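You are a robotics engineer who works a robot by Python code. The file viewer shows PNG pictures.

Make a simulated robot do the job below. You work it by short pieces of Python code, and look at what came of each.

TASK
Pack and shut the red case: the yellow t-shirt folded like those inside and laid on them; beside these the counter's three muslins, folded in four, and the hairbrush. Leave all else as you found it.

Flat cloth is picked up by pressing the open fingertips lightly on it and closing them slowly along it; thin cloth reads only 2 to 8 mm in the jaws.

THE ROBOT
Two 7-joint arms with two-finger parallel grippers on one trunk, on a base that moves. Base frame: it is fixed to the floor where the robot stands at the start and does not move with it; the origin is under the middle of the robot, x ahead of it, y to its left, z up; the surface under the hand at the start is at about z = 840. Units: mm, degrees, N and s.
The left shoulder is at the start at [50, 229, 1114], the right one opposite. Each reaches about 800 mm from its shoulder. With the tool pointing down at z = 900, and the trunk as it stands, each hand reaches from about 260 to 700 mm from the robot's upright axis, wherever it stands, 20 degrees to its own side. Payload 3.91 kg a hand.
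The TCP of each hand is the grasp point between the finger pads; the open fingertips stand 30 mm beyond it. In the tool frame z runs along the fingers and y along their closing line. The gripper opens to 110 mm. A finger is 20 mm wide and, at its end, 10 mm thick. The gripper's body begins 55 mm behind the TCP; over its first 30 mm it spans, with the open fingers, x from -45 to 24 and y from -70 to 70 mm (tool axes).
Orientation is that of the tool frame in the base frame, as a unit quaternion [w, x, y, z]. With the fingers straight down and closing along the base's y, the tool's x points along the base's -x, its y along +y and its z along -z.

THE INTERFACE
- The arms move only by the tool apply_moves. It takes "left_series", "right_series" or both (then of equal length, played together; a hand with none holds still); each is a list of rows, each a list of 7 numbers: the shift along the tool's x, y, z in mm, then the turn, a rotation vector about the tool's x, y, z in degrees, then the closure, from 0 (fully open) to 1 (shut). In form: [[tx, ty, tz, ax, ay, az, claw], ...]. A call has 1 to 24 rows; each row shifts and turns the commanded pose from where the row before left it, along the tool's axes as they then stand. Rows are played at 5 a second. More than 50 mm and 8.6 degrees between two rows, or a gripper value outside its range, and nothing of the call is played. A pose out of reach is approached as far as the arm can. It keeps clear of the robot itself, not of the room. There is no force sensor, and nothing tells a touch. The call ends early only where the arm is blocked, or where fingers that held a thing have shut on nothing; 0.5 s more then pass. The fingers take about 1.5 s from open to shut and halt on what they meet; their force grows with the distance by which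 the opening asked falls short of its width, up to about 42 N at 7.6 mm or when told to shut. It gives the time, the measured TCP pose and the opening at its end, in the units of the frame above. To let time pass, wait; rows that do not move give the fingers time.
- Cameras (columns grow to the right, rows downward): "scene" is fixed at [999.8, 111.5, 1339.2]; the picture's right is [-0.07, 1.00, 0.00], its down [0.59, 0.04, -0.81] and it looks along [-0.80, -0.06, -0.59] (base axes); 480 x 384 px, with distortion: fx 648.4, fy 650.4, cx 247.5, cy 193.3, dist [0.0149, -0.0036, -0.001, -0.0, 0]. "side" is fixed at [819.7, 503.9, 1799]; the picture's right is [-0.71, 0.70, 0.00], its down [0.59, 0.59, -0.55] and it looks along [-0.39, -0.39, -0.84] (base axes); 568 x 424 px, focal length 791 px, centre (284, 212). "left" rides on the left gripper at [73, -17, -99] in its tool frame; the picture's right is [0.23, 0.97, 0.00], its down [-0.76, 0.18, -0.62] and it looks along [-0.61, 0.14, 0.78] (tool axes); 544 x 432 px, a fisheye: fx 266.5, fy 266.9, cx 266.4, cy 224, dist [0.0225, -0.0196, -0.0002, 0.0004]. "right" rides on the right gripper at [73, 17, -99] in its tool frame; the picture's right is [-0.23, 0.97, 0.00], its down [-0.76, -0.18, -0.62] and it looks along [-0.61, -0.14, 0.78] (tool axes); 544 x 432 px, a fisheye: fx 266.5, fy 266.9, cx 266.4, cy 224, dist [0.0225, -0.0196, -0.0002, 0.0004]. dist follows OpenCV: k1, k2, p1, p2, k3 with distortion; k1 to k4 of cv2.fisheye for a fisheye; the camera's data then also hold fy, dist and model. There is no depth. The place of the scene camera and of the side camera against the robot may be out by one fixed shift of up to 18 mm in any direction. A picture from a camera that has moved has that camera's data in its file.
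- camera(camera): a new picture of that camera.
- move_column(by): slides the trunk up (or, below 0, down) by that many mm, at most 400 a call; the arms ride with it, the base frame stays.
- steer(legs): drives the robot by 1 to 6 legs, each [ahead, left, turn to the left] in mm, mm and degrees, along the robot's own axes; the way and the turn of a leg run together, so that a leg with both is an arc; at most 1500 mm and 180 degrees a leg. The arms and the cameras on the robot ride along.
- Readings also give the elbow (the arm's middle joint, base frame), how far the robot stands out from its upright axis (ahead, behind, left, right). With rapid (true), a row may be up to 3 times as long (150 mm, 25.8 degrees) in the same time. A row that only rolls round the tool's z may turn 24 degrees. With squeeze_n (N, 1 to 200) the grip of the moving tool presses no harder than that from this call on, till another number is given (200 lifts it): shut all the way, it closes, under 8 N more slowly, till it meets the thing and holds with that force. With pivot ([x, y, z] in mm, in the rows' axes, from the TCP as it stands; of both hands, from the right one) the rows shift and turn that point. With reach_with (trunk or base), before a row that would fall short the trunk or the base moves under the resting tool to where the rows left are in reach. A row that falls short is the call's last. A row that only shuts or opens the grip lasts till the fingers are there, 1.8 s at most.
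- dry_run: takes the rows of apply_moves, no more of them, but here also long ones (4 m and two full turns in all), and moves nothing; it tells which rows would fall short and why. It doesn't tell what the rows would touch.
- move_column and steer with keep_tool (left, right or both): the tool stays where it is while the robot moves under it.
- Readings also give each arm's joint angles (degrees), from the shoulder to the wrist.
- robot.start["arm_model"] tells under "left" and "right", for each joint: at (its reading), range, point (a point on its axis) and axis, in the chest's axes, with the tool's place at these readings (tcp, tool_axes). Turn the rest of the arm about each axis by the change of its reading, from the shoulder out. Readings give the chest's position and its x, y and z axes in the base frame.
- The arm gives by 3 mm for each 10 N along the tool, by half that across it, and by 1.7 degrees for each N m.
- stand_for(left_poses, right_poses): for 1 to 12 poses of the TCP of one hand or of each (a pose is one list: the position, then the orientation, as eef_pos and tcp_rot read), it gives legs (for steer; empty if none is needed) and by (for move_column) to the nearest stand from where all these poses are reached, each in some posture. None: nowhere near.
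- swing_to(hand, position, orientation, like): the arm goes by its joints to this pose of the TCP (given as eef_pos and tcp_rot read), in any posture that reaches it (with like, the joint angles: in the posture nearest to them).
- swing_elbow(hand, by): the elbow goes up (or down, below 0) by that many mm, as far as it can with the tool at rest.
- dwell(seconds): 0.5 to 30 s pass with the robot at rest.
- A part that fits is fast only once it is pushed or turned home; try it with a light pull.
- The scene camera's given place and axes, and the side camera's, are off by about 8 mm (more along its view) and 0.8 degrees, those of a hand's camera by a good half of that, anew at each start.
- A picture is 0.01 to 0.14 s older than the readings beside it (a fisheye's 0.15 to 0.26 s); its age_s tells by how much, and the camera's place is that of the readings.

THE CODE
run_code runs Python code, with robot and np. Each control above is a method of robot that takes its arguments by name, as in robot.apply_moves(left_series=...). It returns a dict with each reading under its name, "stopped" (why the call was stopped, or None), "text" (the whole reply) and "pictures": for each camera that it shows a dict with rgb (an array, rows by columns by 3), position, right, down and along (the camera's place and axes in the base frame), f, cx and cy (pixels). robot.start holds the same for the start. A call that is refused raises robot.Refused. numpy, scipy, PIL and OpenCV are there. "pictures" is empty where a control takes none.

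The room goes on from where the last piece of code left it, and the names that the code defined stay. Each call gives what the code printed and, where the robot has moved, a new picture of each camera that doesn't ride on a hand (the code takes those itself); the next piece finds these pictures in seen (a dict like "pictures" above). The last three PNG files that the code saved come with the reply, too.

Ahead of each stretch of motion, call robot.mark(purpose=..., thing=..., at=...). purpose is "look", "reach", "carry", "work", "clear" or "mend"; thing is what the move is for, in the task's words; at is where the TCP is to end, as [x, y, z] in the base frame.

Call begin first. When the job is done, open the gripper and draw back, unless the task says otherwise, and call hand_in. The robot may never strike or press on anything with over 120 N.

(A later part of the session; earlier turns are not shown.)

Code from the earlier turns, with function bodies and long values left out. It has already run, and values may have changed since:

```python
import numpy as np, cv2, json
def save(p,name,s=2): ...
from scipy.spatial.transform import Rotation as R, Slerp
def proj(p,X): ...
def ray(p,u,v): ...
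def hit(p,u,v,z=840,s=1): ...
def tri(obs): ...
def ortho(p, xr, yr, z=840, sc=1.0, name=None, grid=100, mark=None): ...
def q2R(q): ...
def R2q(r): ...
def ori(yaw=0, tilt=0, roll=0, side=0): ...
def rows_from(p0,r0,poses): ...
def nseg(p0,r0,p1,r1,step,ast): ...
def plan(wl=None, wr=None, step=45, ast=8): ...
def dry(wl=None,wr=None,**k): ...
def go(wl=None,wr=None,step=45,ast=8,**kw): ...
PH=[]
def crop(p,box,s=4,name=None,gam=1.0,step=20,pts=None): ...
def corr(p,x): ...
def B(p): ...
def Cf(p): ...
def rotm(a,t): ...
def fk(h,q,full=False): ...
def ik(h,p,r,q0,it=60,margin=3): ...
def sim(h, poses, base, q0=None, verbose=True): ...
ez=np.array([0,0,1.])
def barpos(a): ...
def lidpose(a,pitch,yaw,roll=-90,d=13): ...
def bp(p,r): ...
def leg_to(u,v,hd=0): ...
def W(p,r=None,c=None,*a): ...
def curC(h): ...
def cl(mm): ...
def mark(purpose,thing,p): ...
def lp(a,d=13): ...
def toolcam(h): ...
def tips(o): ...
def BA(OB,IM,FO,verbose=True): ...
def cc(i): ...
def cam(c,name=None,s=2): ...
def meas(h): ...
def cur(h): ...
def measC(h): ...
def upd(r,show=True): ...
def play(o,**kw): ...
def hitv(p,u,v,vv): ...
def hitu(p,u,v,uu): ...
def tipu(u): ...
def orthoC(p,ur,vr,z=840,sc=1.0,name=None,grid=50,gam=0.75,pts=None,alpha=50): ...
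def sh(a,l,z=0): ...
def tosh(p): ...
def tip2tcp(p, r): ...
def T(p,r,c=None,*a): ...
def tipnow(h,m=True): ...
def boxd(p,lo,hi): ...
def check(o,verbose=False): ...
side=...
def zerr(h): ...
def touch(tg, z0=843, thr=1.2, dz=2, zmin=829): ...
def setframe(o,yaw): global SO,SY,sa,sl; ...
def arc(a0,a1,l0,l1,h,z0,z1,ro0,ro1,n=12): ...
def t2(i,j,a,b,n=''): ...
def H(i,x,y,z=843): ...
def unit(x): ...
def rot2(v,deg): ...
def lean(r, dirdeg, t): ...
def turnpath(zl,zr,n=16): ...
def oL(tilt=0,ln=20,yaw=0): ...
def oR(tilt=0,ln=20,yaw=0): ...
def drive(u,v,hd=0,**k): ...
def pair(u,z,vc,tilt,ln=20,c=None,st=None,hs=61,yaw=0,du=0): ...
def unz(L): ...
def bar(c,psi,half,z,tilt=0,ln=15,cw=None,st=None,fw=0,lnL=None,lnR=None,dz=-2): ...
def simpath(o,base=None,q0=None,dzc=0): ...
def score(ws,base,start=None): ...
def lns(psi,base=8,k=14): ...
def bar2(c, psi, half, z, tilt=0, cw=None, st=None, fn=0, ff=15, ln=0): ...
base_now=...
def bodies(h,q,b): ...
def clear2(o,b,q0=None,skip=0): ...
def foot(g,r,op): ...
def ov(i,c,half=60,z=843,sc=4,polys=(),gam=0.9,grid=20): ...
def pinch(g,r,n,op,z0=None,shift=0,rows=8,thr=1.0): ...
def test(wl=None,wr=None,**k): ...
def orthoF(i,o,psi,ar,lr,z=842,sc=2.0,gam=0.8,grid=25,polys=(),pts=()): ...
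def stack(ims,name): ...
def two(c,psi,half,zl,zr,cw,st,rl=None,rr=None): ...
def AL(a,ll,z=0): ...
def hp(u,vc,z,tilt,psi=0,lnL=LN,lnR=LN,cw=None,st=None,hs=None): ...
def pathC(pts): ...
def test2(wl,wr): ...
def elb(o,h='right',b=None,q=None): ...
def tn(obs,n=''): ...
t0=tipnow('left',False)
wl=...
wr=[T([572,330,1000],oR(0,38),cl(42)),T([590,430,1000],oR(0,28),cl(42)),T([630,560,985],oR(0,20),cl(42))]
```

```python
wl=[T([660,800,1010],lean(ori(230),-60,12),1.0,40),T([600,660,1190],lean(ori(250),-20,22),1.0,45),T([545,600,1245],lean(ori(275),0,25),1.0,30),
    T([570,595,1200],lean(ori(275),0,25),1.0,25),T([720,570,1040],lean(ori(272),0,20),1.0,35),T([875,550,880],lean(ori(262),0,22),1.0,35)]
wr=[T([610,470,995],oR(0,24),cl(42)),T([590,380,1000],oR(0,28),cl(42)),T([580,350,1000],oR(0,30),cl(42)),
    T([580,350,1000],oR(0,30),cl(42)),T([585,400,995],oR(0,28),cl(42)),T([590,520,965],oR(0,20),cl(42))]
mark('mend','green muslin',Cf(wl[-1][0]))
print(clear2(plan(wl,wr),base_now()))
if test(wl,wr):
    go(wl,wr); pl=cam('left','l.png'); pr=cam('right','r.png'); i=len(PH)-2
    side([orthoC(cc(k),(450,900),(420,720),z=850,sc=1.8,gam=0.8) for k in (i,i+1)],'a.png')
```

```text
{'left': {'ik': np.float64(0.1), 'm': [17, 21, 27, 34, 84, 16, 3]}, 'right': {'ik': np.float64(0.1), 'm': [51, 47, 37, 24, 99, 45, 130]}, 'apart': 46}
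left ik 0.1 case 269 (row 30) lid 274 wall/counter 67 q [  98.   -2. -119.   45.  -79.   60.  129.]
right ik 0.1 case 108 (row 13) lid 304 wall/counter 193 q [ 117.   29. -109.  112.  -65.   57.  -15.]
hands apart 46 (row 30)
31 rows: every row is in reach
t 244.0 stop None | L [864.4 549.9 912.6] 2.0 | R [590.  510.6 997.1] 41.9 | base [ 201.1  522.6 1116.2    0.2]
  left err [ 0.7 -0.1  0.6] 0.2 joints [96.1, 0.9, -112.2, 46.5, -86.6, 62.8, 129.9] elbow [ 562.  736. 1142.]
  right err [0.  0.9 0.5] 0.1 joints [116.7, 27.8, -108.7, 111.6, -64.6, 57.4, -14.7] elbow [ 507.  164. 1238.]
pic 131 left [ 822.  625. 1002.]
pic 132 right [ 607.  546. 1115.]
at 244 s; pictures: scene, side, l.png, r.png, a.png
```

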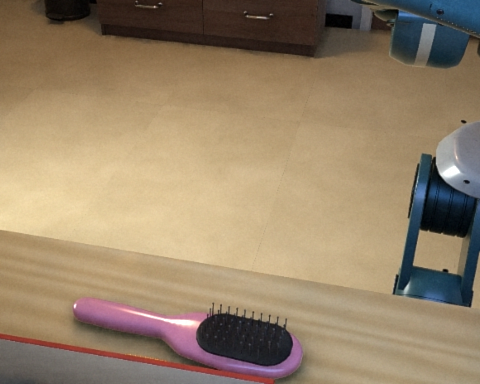

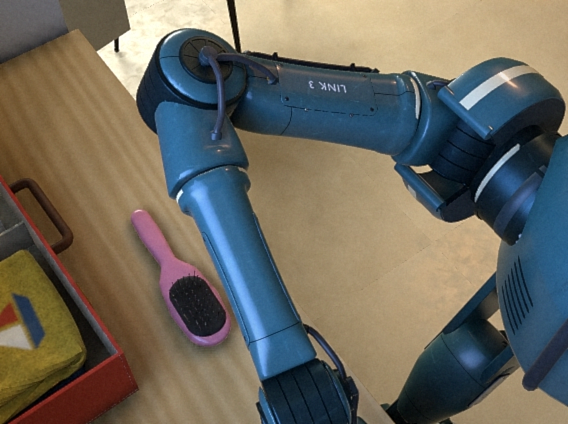

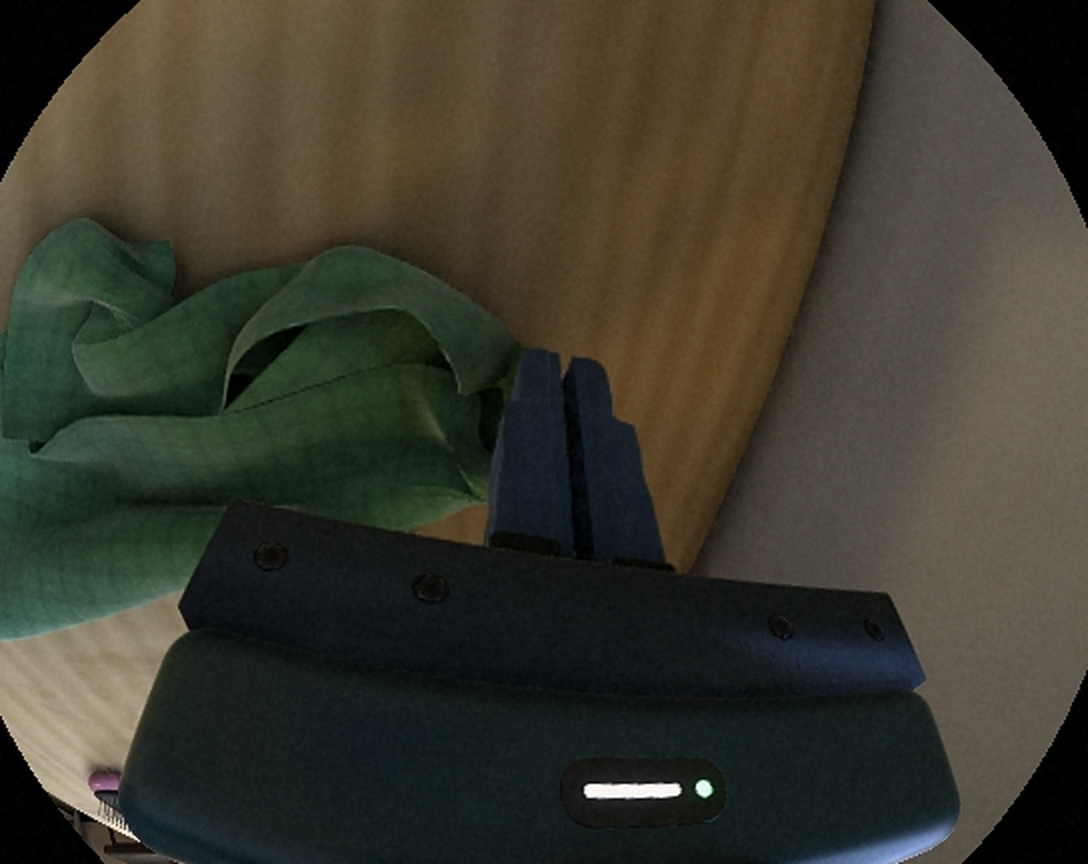

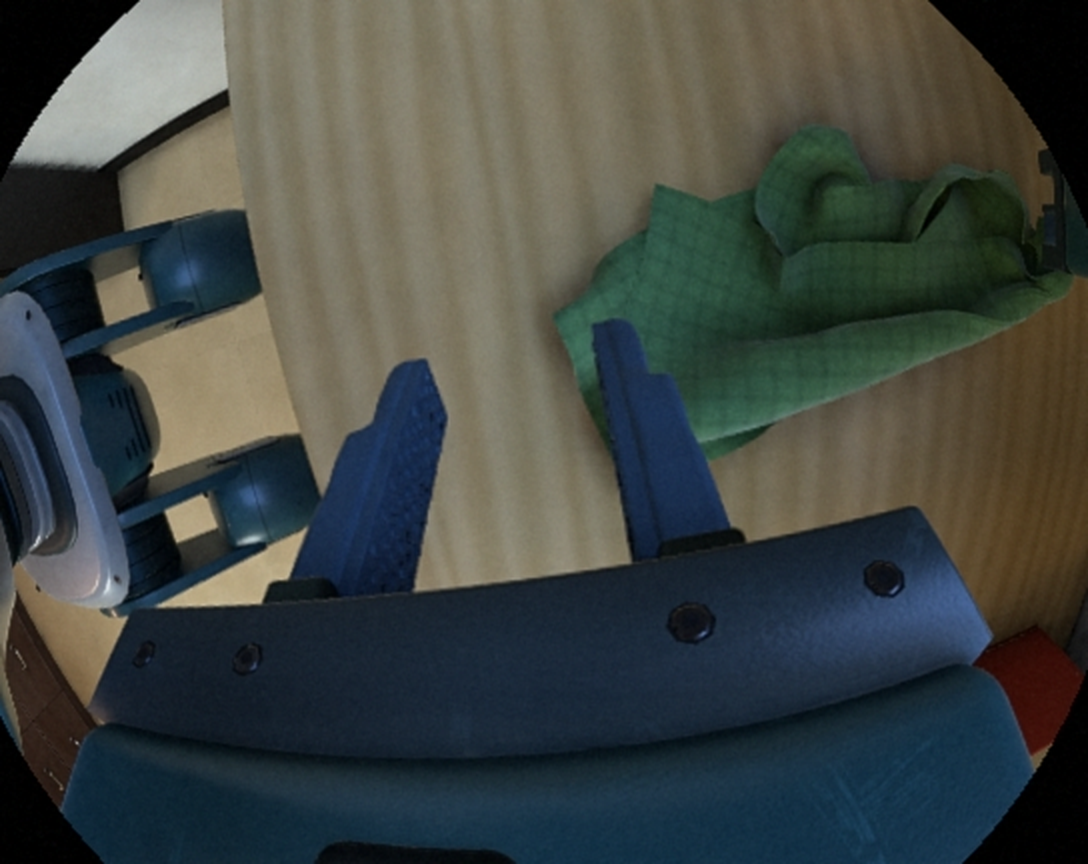

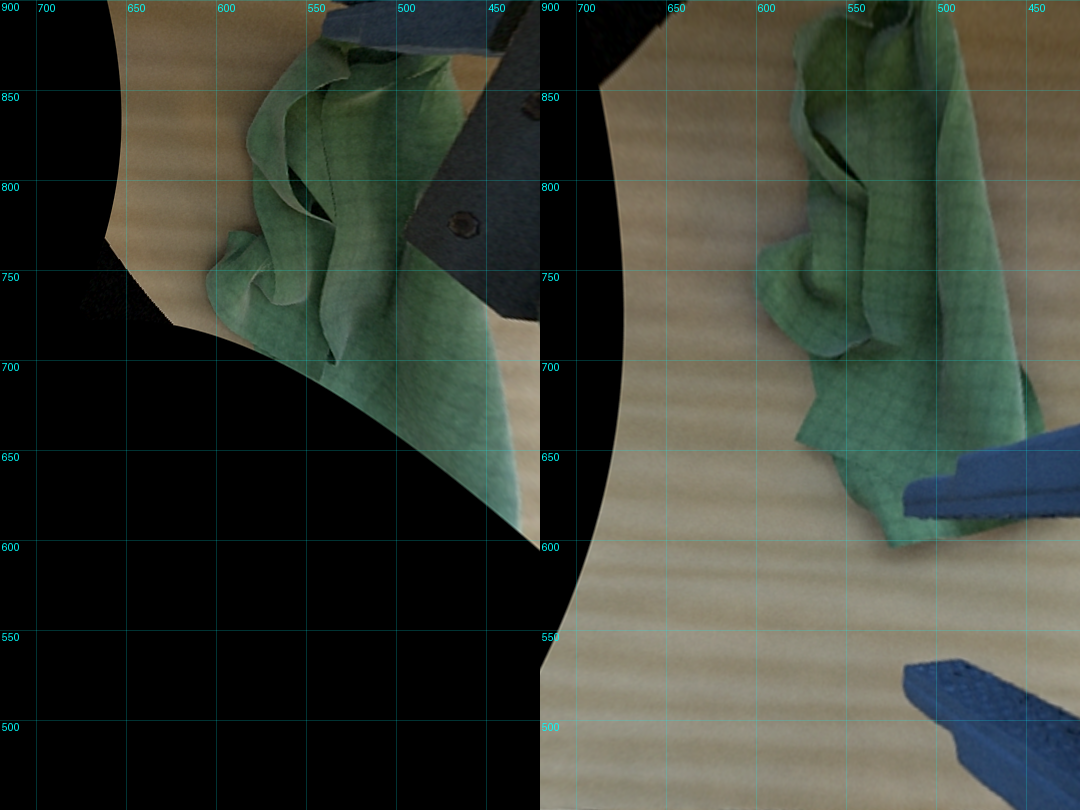

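```python
crop(cc(132),(265,50,544,240),4,'a.png',gam=0.7)
crop(cc(131),(0,95,270,325),4,'b.png',gam=0.6)
orthoC(cc(132),(585,790),(420,620),z=848,sc=5,gam=0.7,name='c.png',grid=20)
```

```text
at 244 s; pictures: a.png, b.png, c.png
```

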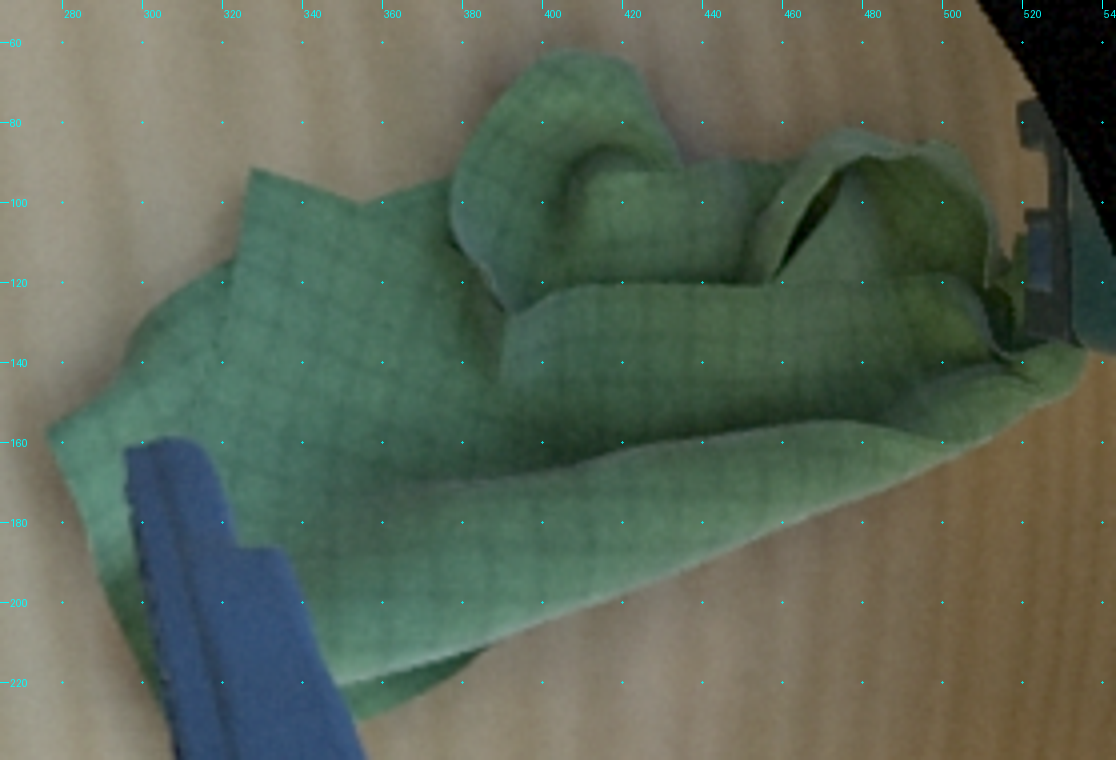

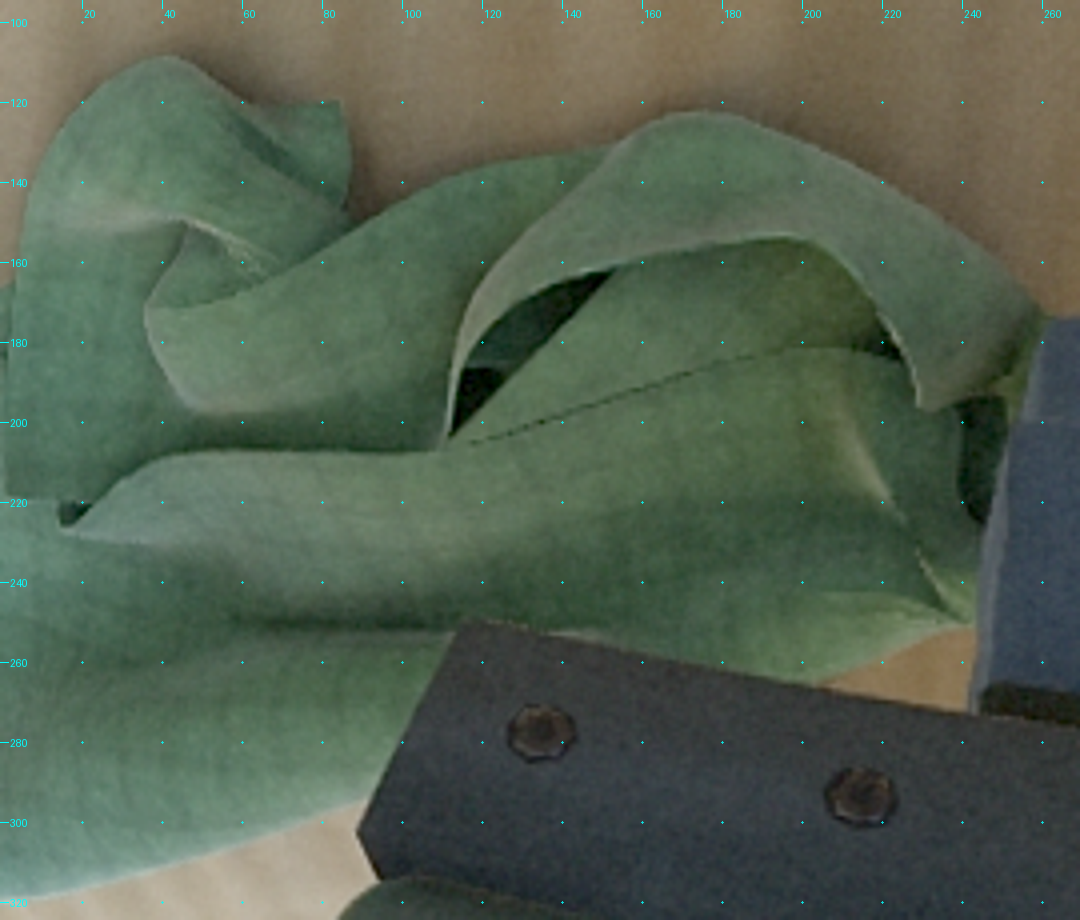

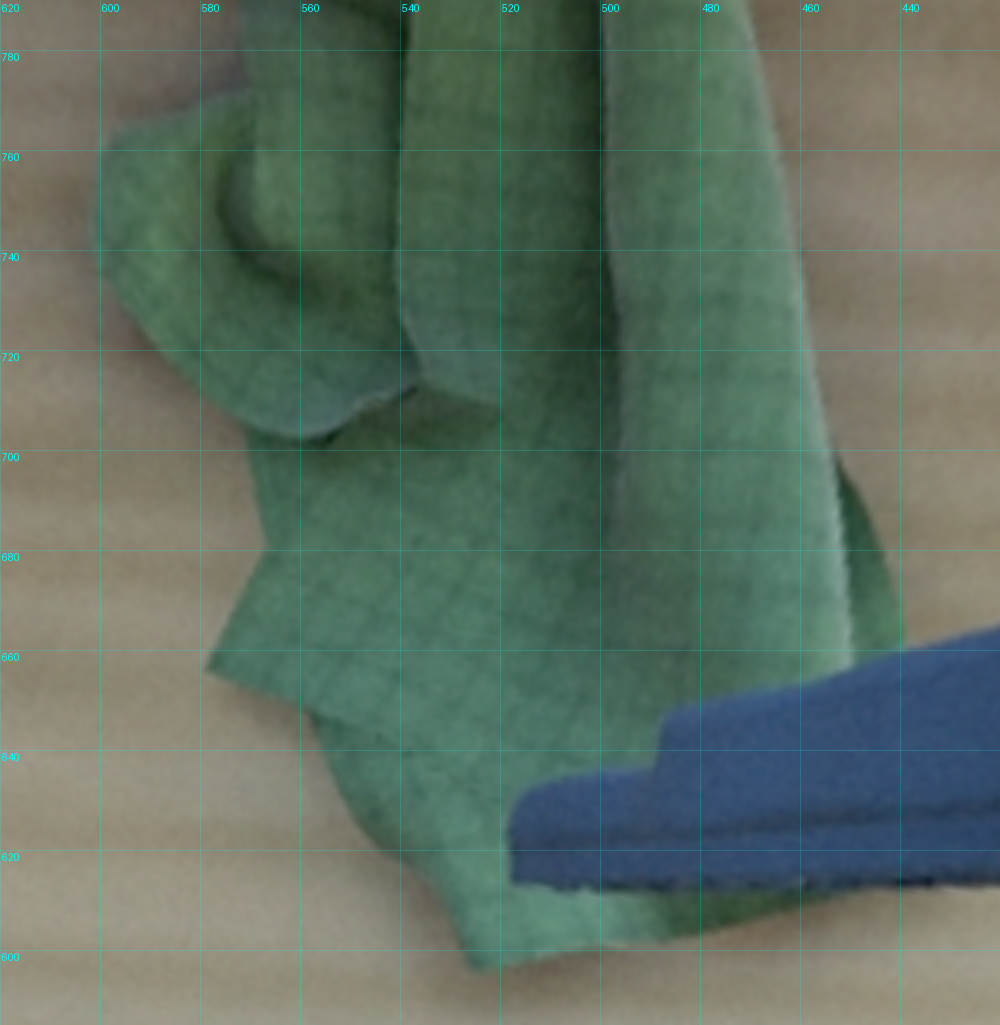

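```python
C2=np.array([656,578.5,0]); eC=unit(np.array([0.91,-0.42,0])); nC=rot2(eC,-90); yC=np.degrees(np.arctan2(eC[1],eC[0])); print(nC,yC)
gC=C2+6*eC+(13+21)*nC; rC=lean(ori(yC),yC-90,9)
wr=[T(gC+ez*880,rC,cl(42))]
mark('reach','green muslin',gC+ez*873)
if test(None,wr):
    go(None,wr); pr=cam('right','r.png'); i=len(PH)-1
    ov(i,gC,70,sc=6,polys=foot(gC,ori(yC),42),gam=0.7,z=845).save('a.png')
```

```text
[-0.41905818 -0.90795938  0.        ] -24.77514056883192
right ik 0.0 case 211 (row 7) lid 347 wall/counter 115 q [ 103.    1. -111.   78.  -71.   82.  -83.]
hands apart -30 (row 8)
9 rows: right hand would fall short: row 9 (row 9: the arm would meet the other arm; short by 4.0 mm and 2.0 degrees; the last pose is in reach with the trunk moved by 50.0 mm; with reach_with the robot looks for a place from which the rows are in reach)
at 244 s; pictures: scene, side
```

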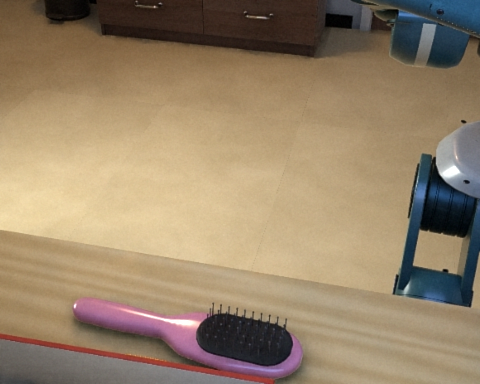

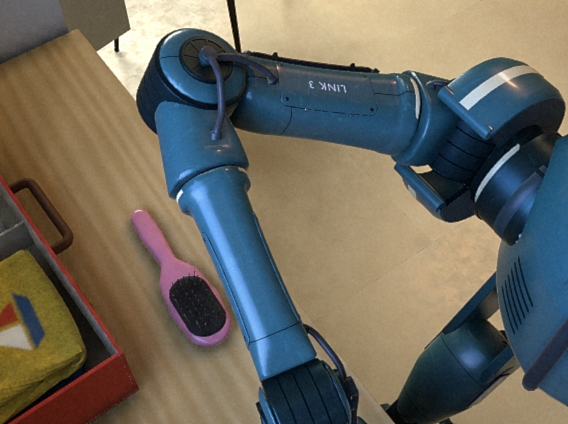

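```python
rC=lean(ori(yC,10),yC-90,9); rLh=lean(ori(240),-35,24)
wl=[T([860,625,885],rLh,1.0,25),T([858,635,885],rLh,1.0)]
wr=[T([625,520,915],lean(ori(-50,6),-115,0),cl(42)),T(gC+ez*882,rC,cl(42))]
# also test the end of the drag
print(test(wl+[wl[-1]],wr+[T(gC-55*nC+ez*843,rC,cl(42))]))
if test(wl,wr):
    go(wl,wr); pr=cam('right','r.png'); i=len(PH)-1
    ov(i,gC,70,sc=6,polys=foot(gC,ori(yC),42),gam=0.7,z=845).save('a.png')
```

```text
left ik 0.0 case 282 (row 0) lid 287 wall/counter 96 q [  96.   23. -106.   64.  -81.   56.  100.]
right ik 0.0 case 230 (row 11) lid 363 wall/counter 74 q [ 100.  -12. -116.   67.  -77.   79.  -81.]
hands apart 17 (row 11)
12 rows: every row is in reach
True
left ik 0.0 case 282 (row 0) lid 287 wall/counter 96 q [  96.   23. -106.   64.  -81.   56.  100.]
right ik 0.0 case 234 (row 5) lid 363 wall/counter 113 q [ 108.   -1. -115.   84.  -76.   79.  -76.]
hands apart 57 (row 9)
10 rows: every row is in reach
t 246.5 stop None | L [848.5 641.8 917.8] 2.0 | R [643.6 552.4 915.1] 41.9 | base [ 201.1  522.6 1116.4    0.2]
  left err [ 0.5 -0.2  1. ] 0.2 joints [95.6, 24.1, -105.8, 64.9, -81.6, 56.0, 100.2] elbow [ 543.  858. 1139.]
  right err [-0.8  0.9  0.6] 0.3 joints [107.7, -2.0, -114.0, 84.1, -76.4, 79.6, -75.9] elbow [ 550.  321. 1203.]
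pic 133 right [575. 617. 996.]
at 246 s; pictures: scene, side, r.png, a.png
```

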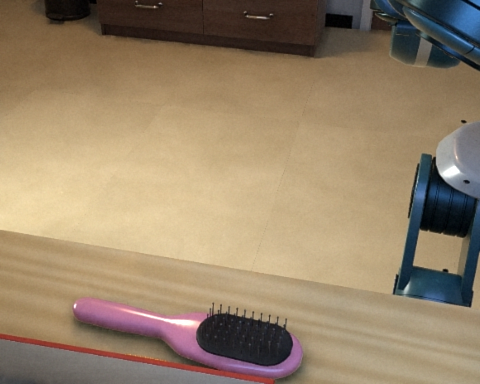

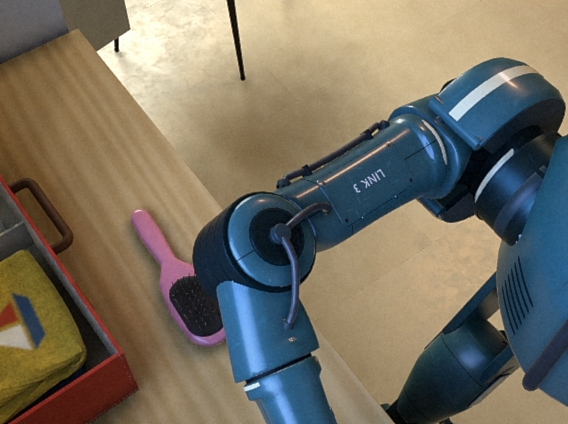

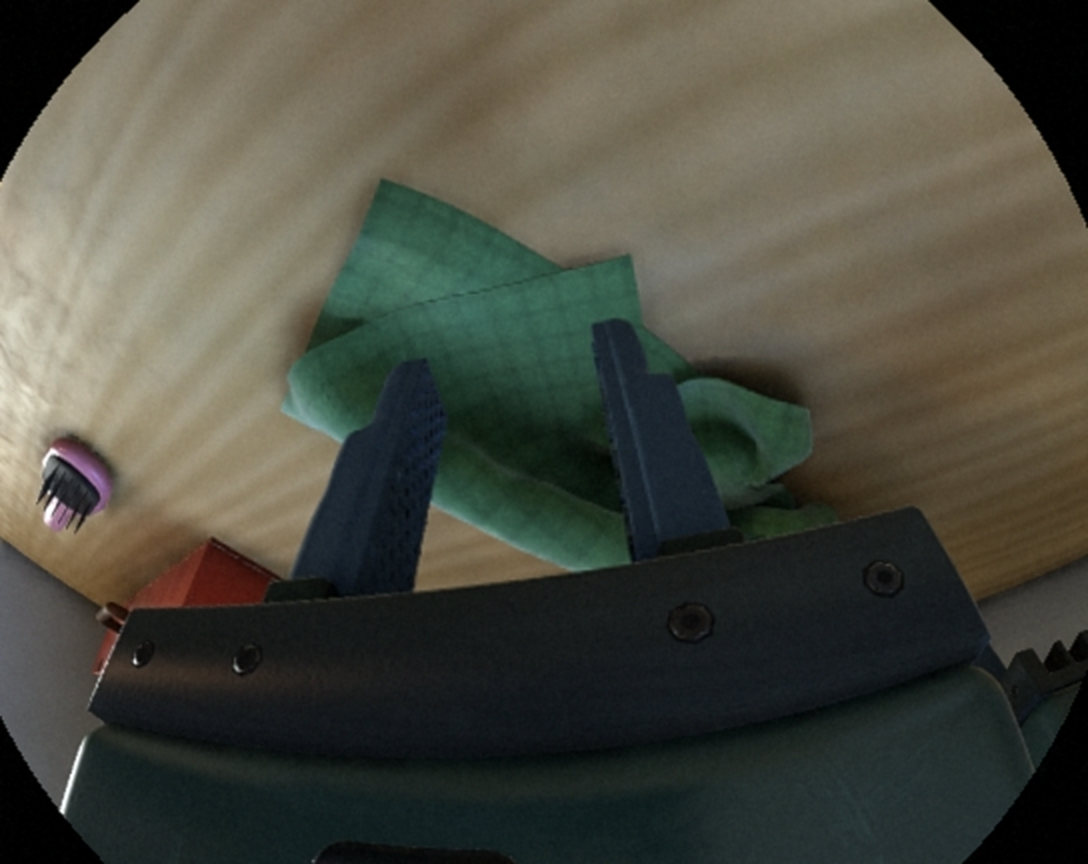

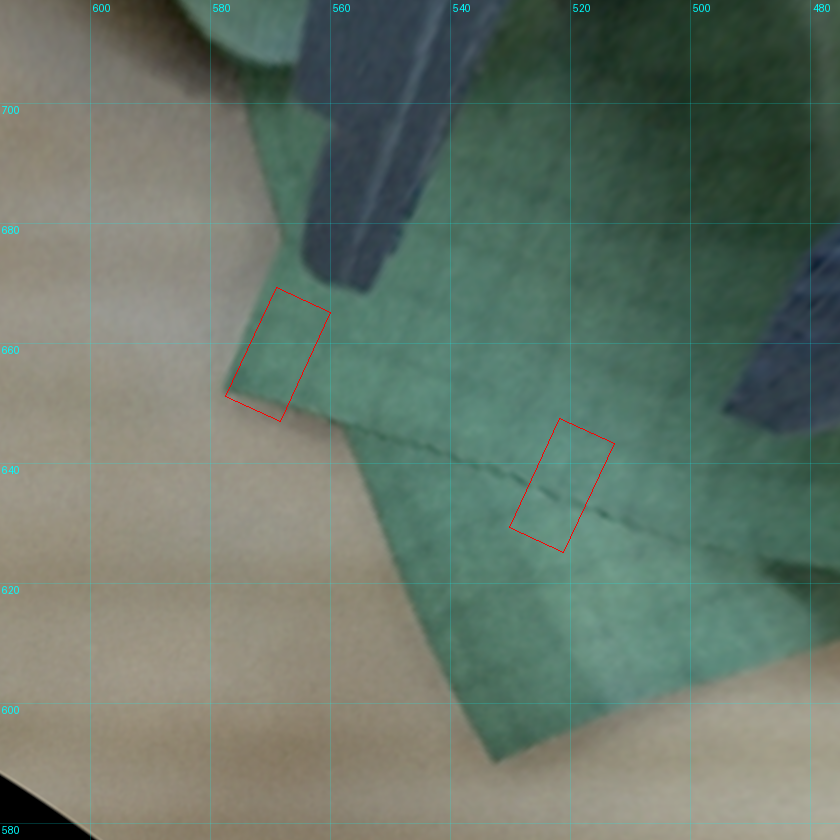

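```python
C2=np.array([652,577.5,0]); yC=-19.5; eC=rot2([1,0,0],yC); nC=rot2(eC,-90)
gC=C2+13*eC+(14+21)*nC; rC=lean(ori(yC,9),yC-90,7); rC0=ori(yC,9)
mark('reach','green muslin',gC-52*nC+ez*873)
z=touch({'right':(gC,rC,cl(42))},z0=845,thr=1.0)['right']
gD=gC-52*nC
wr=[T(gC-44*nC+ez*z,rC,cl(42),11),T(gD+ez*(z-3),rC0,cl(42),-2)]
if test(None,wr):
    go(None,wr); pr=cam('right','r.png'); i=len(PH)-1
    ov(i,gD,70,sc=6,polys=foot(gD,ori(yC),42),gam=0.7,z=845).save('a.png')
```

```text
right cmd 845 give 0.5 tip [652.6 540.9 846.1] | 
right cmd 843 give 2.4 tip [652.6 541.1 846.1] | 
right ik 0.2 case 209 (row 5) lid 367 wall/counter 77 q [ 101.   -4. -115.   79.  -83.   69.  -80.]
hands apart 19 (row 3)
6 rows: every row is in reach
t 249.6 stop None | L [848.3 641.3 918. ] 2.0 | R [665.8 591.3 874.8] 41.9 | base [ 201.1  522.6 1116.4    0.2]
  right err [0.3 0.6 3.6] 0.3 joints [101.8, -4.4, -115.1, 78.4, -81.3, 68.8, -80.2] elbow [ 555.  333. 1171.]
pic 134 right [589. 637. 961.]
at 250 s; pictures: scene, side, r.png, a.png
```

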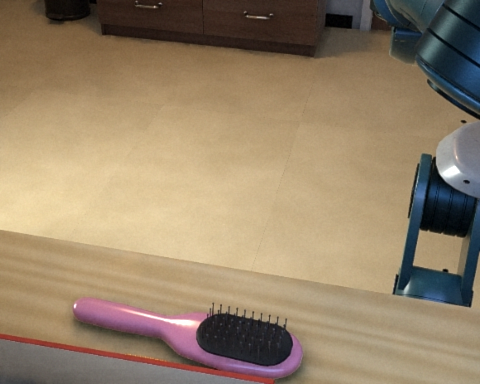

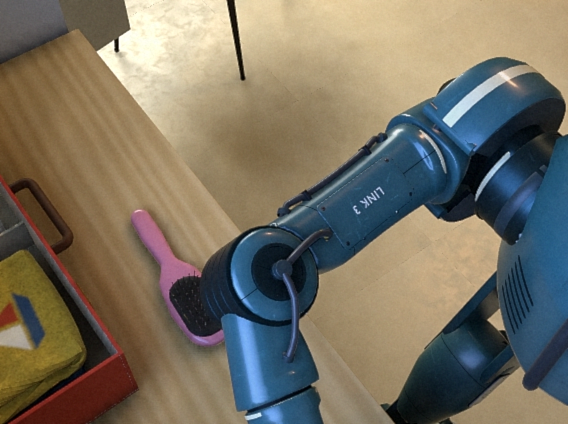

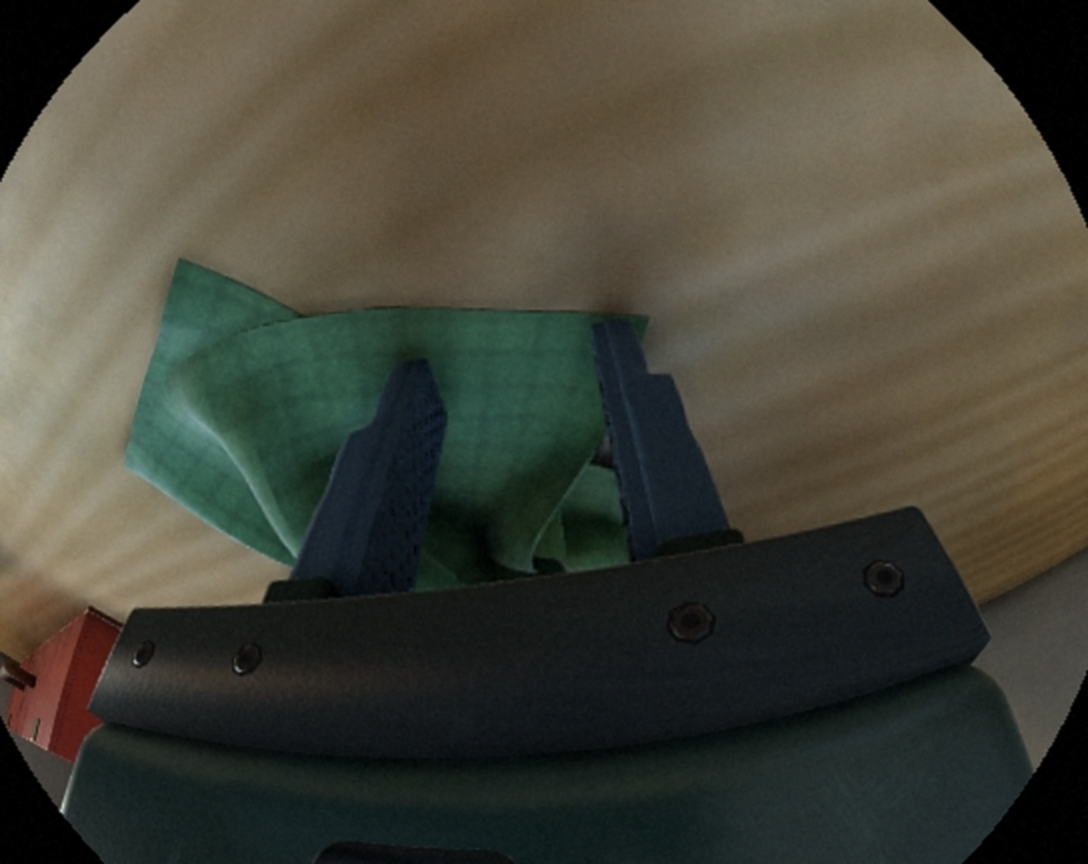

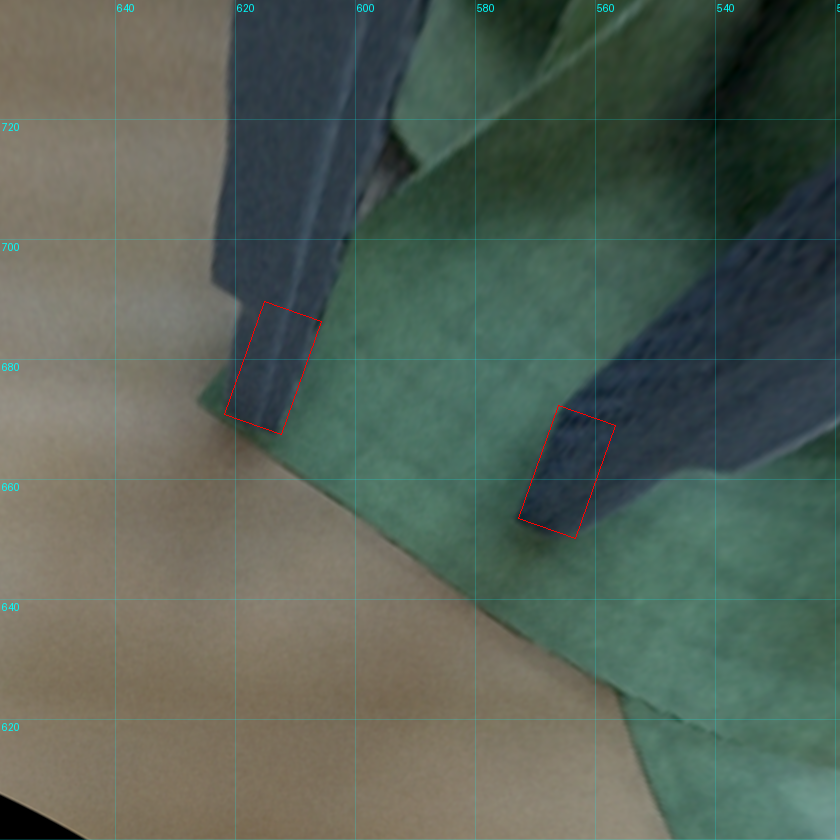

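```python
go(None,[T(gD-6*nC+ez*(z-2),rC0,1.0,-8)])
pr=cam('right','r.png'); pl=cam('left','l.png'); print(tipnow('left'),tipnow('right'))
```

```text
t 253.3 stop None | L [848.4 641.4 917.9] 2.0 | R [667.2 596.9 874.7] 2.0 | base [ 201.1  522.6 1116.4    0.2]
  right err [-0.3  0.5  2.5] 0.3 joints [101.6, -5.5, -115.1, 77.2, -81.5, 69.0, -80.2] elbow [ 555.  339. 1170.]
pic 135 right [590. 642. 961.]
pic 136 left [839. 735. 999.]
[858.49845692 634.49217283 886.10188149] [671.73514915 595.28919968 843.47493421]
at 253 s; pictures: scene, side, r.png, l.png
```

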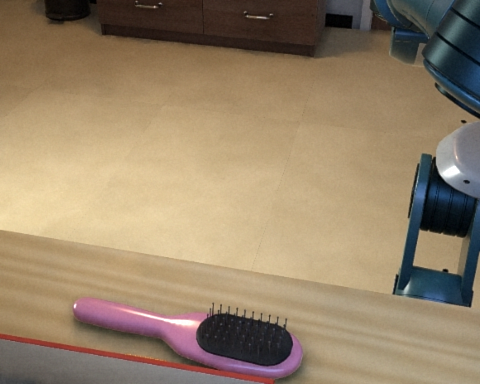

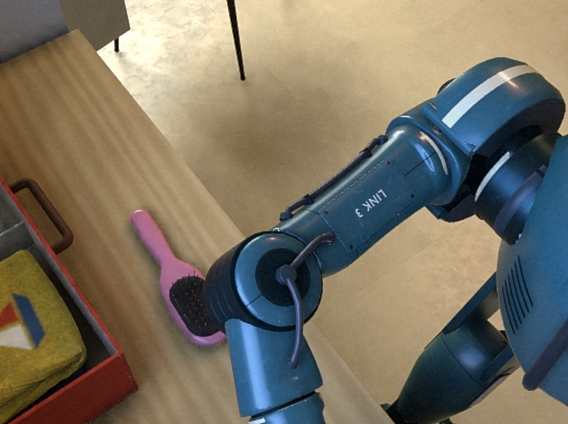

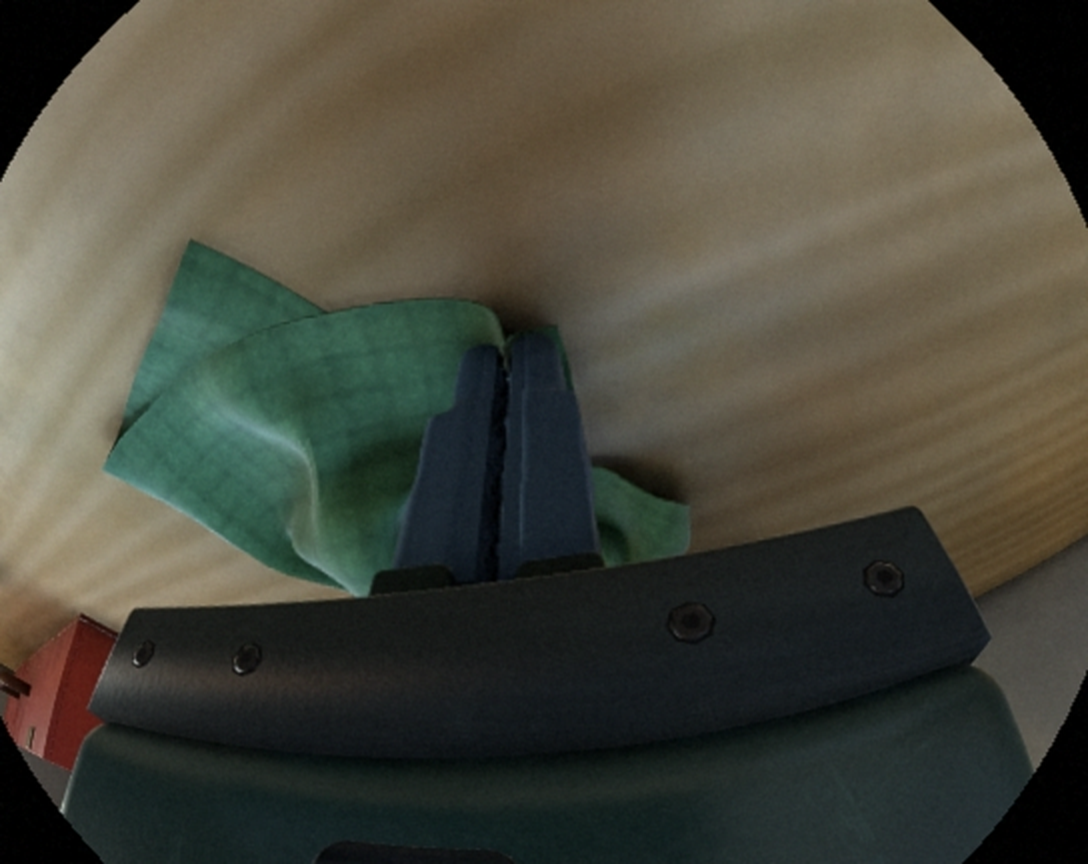

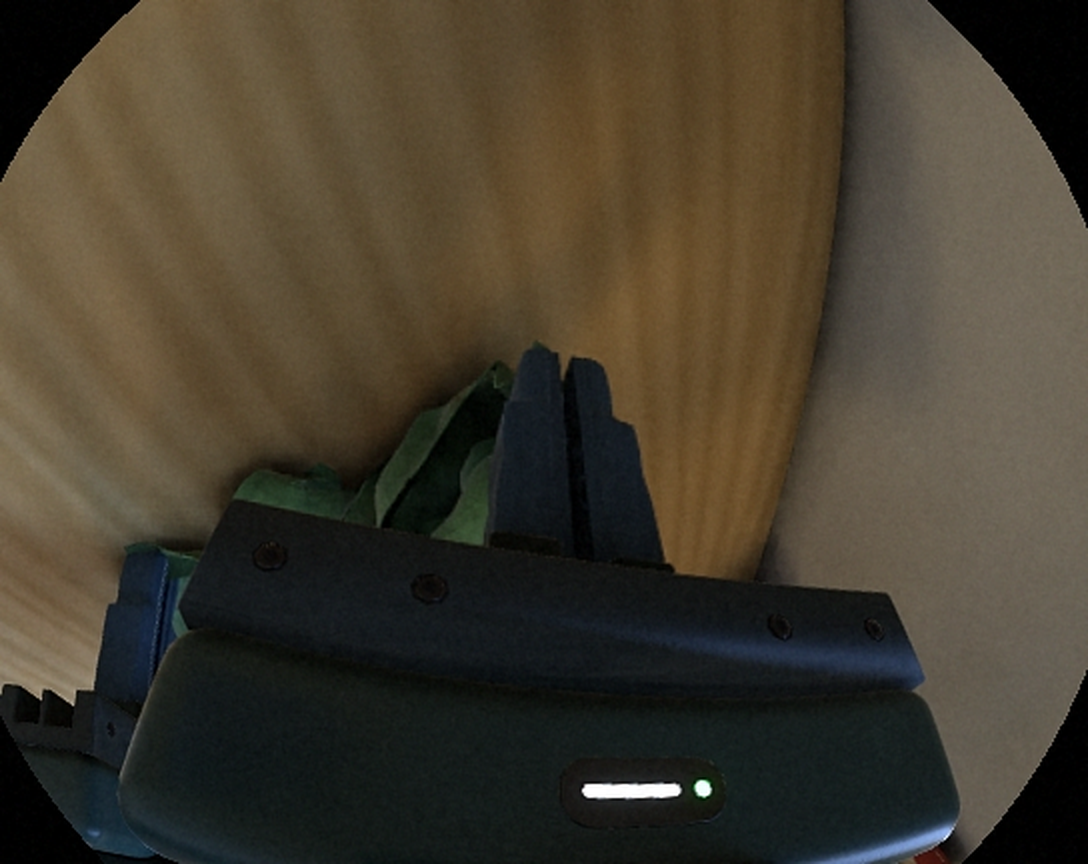

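```python
FL=R.from_euler('z',180,degrees=True)
def bar3(c,psi,half,z,tilt=0,cw=None,st=None,fn=0,ff=15,flipL=True,flipR=True,dz=2):
    l=rot2([0,1,0],psi); c=np.array([c[0],c[1],0.]); a=() if st is None else (st,)
    k=(1-np.sin(np.radians(psi)))/2
    rl=lean(oL(tilt,0,psi),0,fn+(ff-fn)*k); rr=lean(oR(tilt,0,psi),0,fn+(ff-fn)*(1-k))
    return T(c+half*l+ez*z,rl*FL if flipL else rl,cw,*a),T(c-half*l+ez*(z+dz),rr*FL if flipR else rr,cw,*a)
psi=-60; f=rot2([1,0,0],psi); l=rot2([0,1,0],psi); cfree=np.array([635,600,0.])
ws=[(T([850,645,925],lean(ori(228),-30,22),1.0,25),T([655,592,895],ori(-12,8),1.0,25)),
    bar3((700,630),-70,122,1040,0,1.0,35,fn=8,ff=22),bar3(cfree-30*f,psi,136,1160,0,1.0,35,fn=10,ff=22)]
wl,wr=unz(ws)
mark('work','green muslin',Cf(wl[-1][0]))
if test(wl,wr):
    go(wl,wr)
    pl=cam('left','l.png'); pr=cam('right','r.png')
```

```text
left ik 0.2 case 359 (row 0) lid 371 wall/counter 113 q [ 129.   33. -101.   83.  -75.   91.   78.]
right ik 0.0 case 221 (row 0) lid 372 wall/counter 101 q [ 133.   10.  -81.   99.  -56.   98. -116.]
hands apart 26 (row 0)
13 rows: every row is in reach
t 256.5 stop None | L [ 727.6  694.8 1193.2] 2.0 | R [ 496.9  557.9 1194.7] 2.0 | base [ 201.2  522.6 1116.2    0.2]
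  left err [0.7 0.8 0.3] 0.1 joints [129.3, 33.9, -100.9, 83.5, -75.1, 91.1, 78.3] elbow [ 463.  906. 1283.]
  right err [ 0.3 -0.1  0.7] 0.3 joints [133.2, 9.1, -80.9, 98.1, -55.8, 98.0, -115.9] elbow [ 476.  262. 1330.]
pic 137 left [ 744.  746. 1305.]
pic 138 right [ 407.  536. 1278.]
at 258 s; pictures: scene, side, l.png, r.png
```

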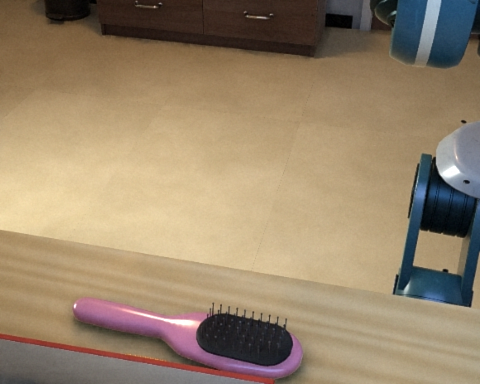

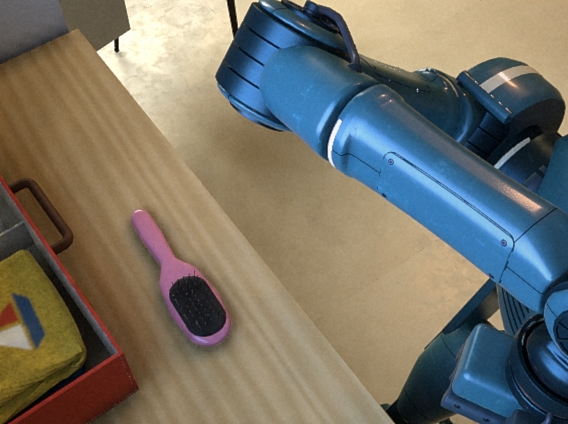

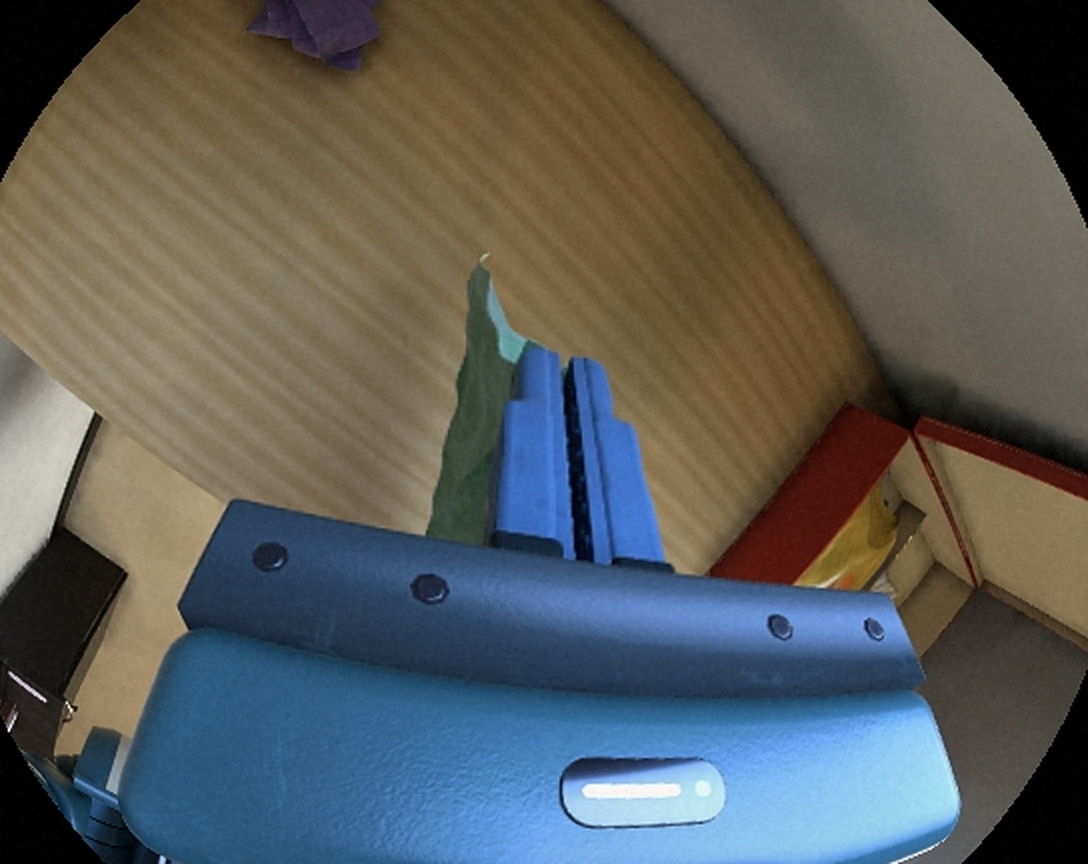

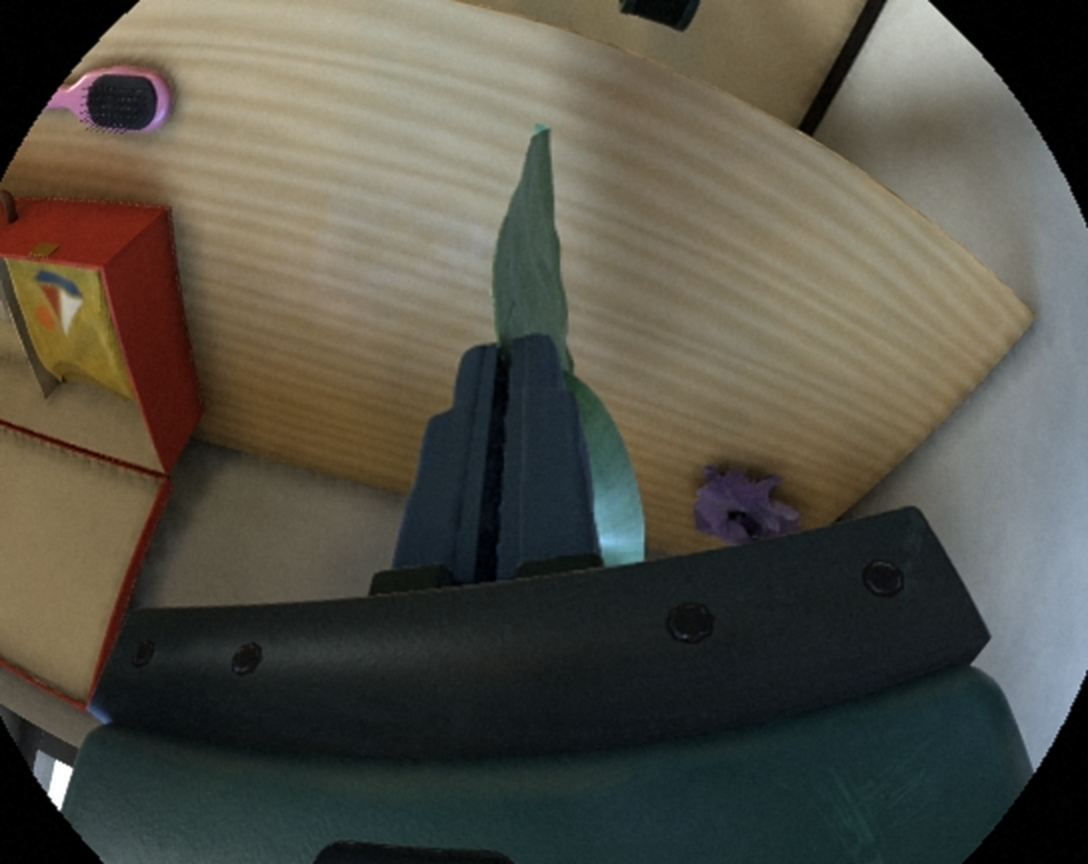

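```python
ws=[bar3(cfree-12*f,psi,139,1120,0,1.0,25,fn=8,ff=22),bar3(cfree+172*f,psi,141,960,0,1.0,28,fn=0,ff=18)]
wl,wr=unz(ws)
mark('work','green muslin',Cf(wl[-1][0]))
if test(wl,wr):
    go(wl,wr)
    pl=cam('left','l.png'); pr=cam('right','r.png'); i=len(PH)-2
    stack([orthoF(k,cfree,psi,(-20,200),(-200,200),sc=2.4) for k in (i,i+1)],'a.png')
```

```text
left ik 0.1 case 228 (row 10) lid 256 wall/counter 184 q [ 103.   -3. -107.   44.  -81.   76.   76.]
right ik 0.0 case 131 (row 10) lid 311 wall/counter 206 q [ 109.   42.  -99.  116.  -77.   87. -138.]
hands apart 128 (row 0)
11 rows: every row is in reach
t 260.4 stop None | L [834.7 521.7 993.3] 2.0 | R [598.8 381.2 992. ] 2.0 | base [ 201.1  522.6 1115.8    0.2]
  left err [0.2 0.2 0.6] 0.5 joints [103.5, -1.2, -106.9, 46.6, -80.6, 75.1, 77.4] elbow [ 555.  723. 1182.]
  right err [ 0.6  0.7 -0.3] 0.2 joints [108.8, 41.4, -99.2, 115.4, -77.0, 86.7, -137.4] elbow [ 485.  101. 1192.]
pic 139 left [ 859.  574. 1104.]
pic 140 right [ 524.  360. 1089.]
at 261 s; pictures: scene, side, l.png, r.png, a.png
```

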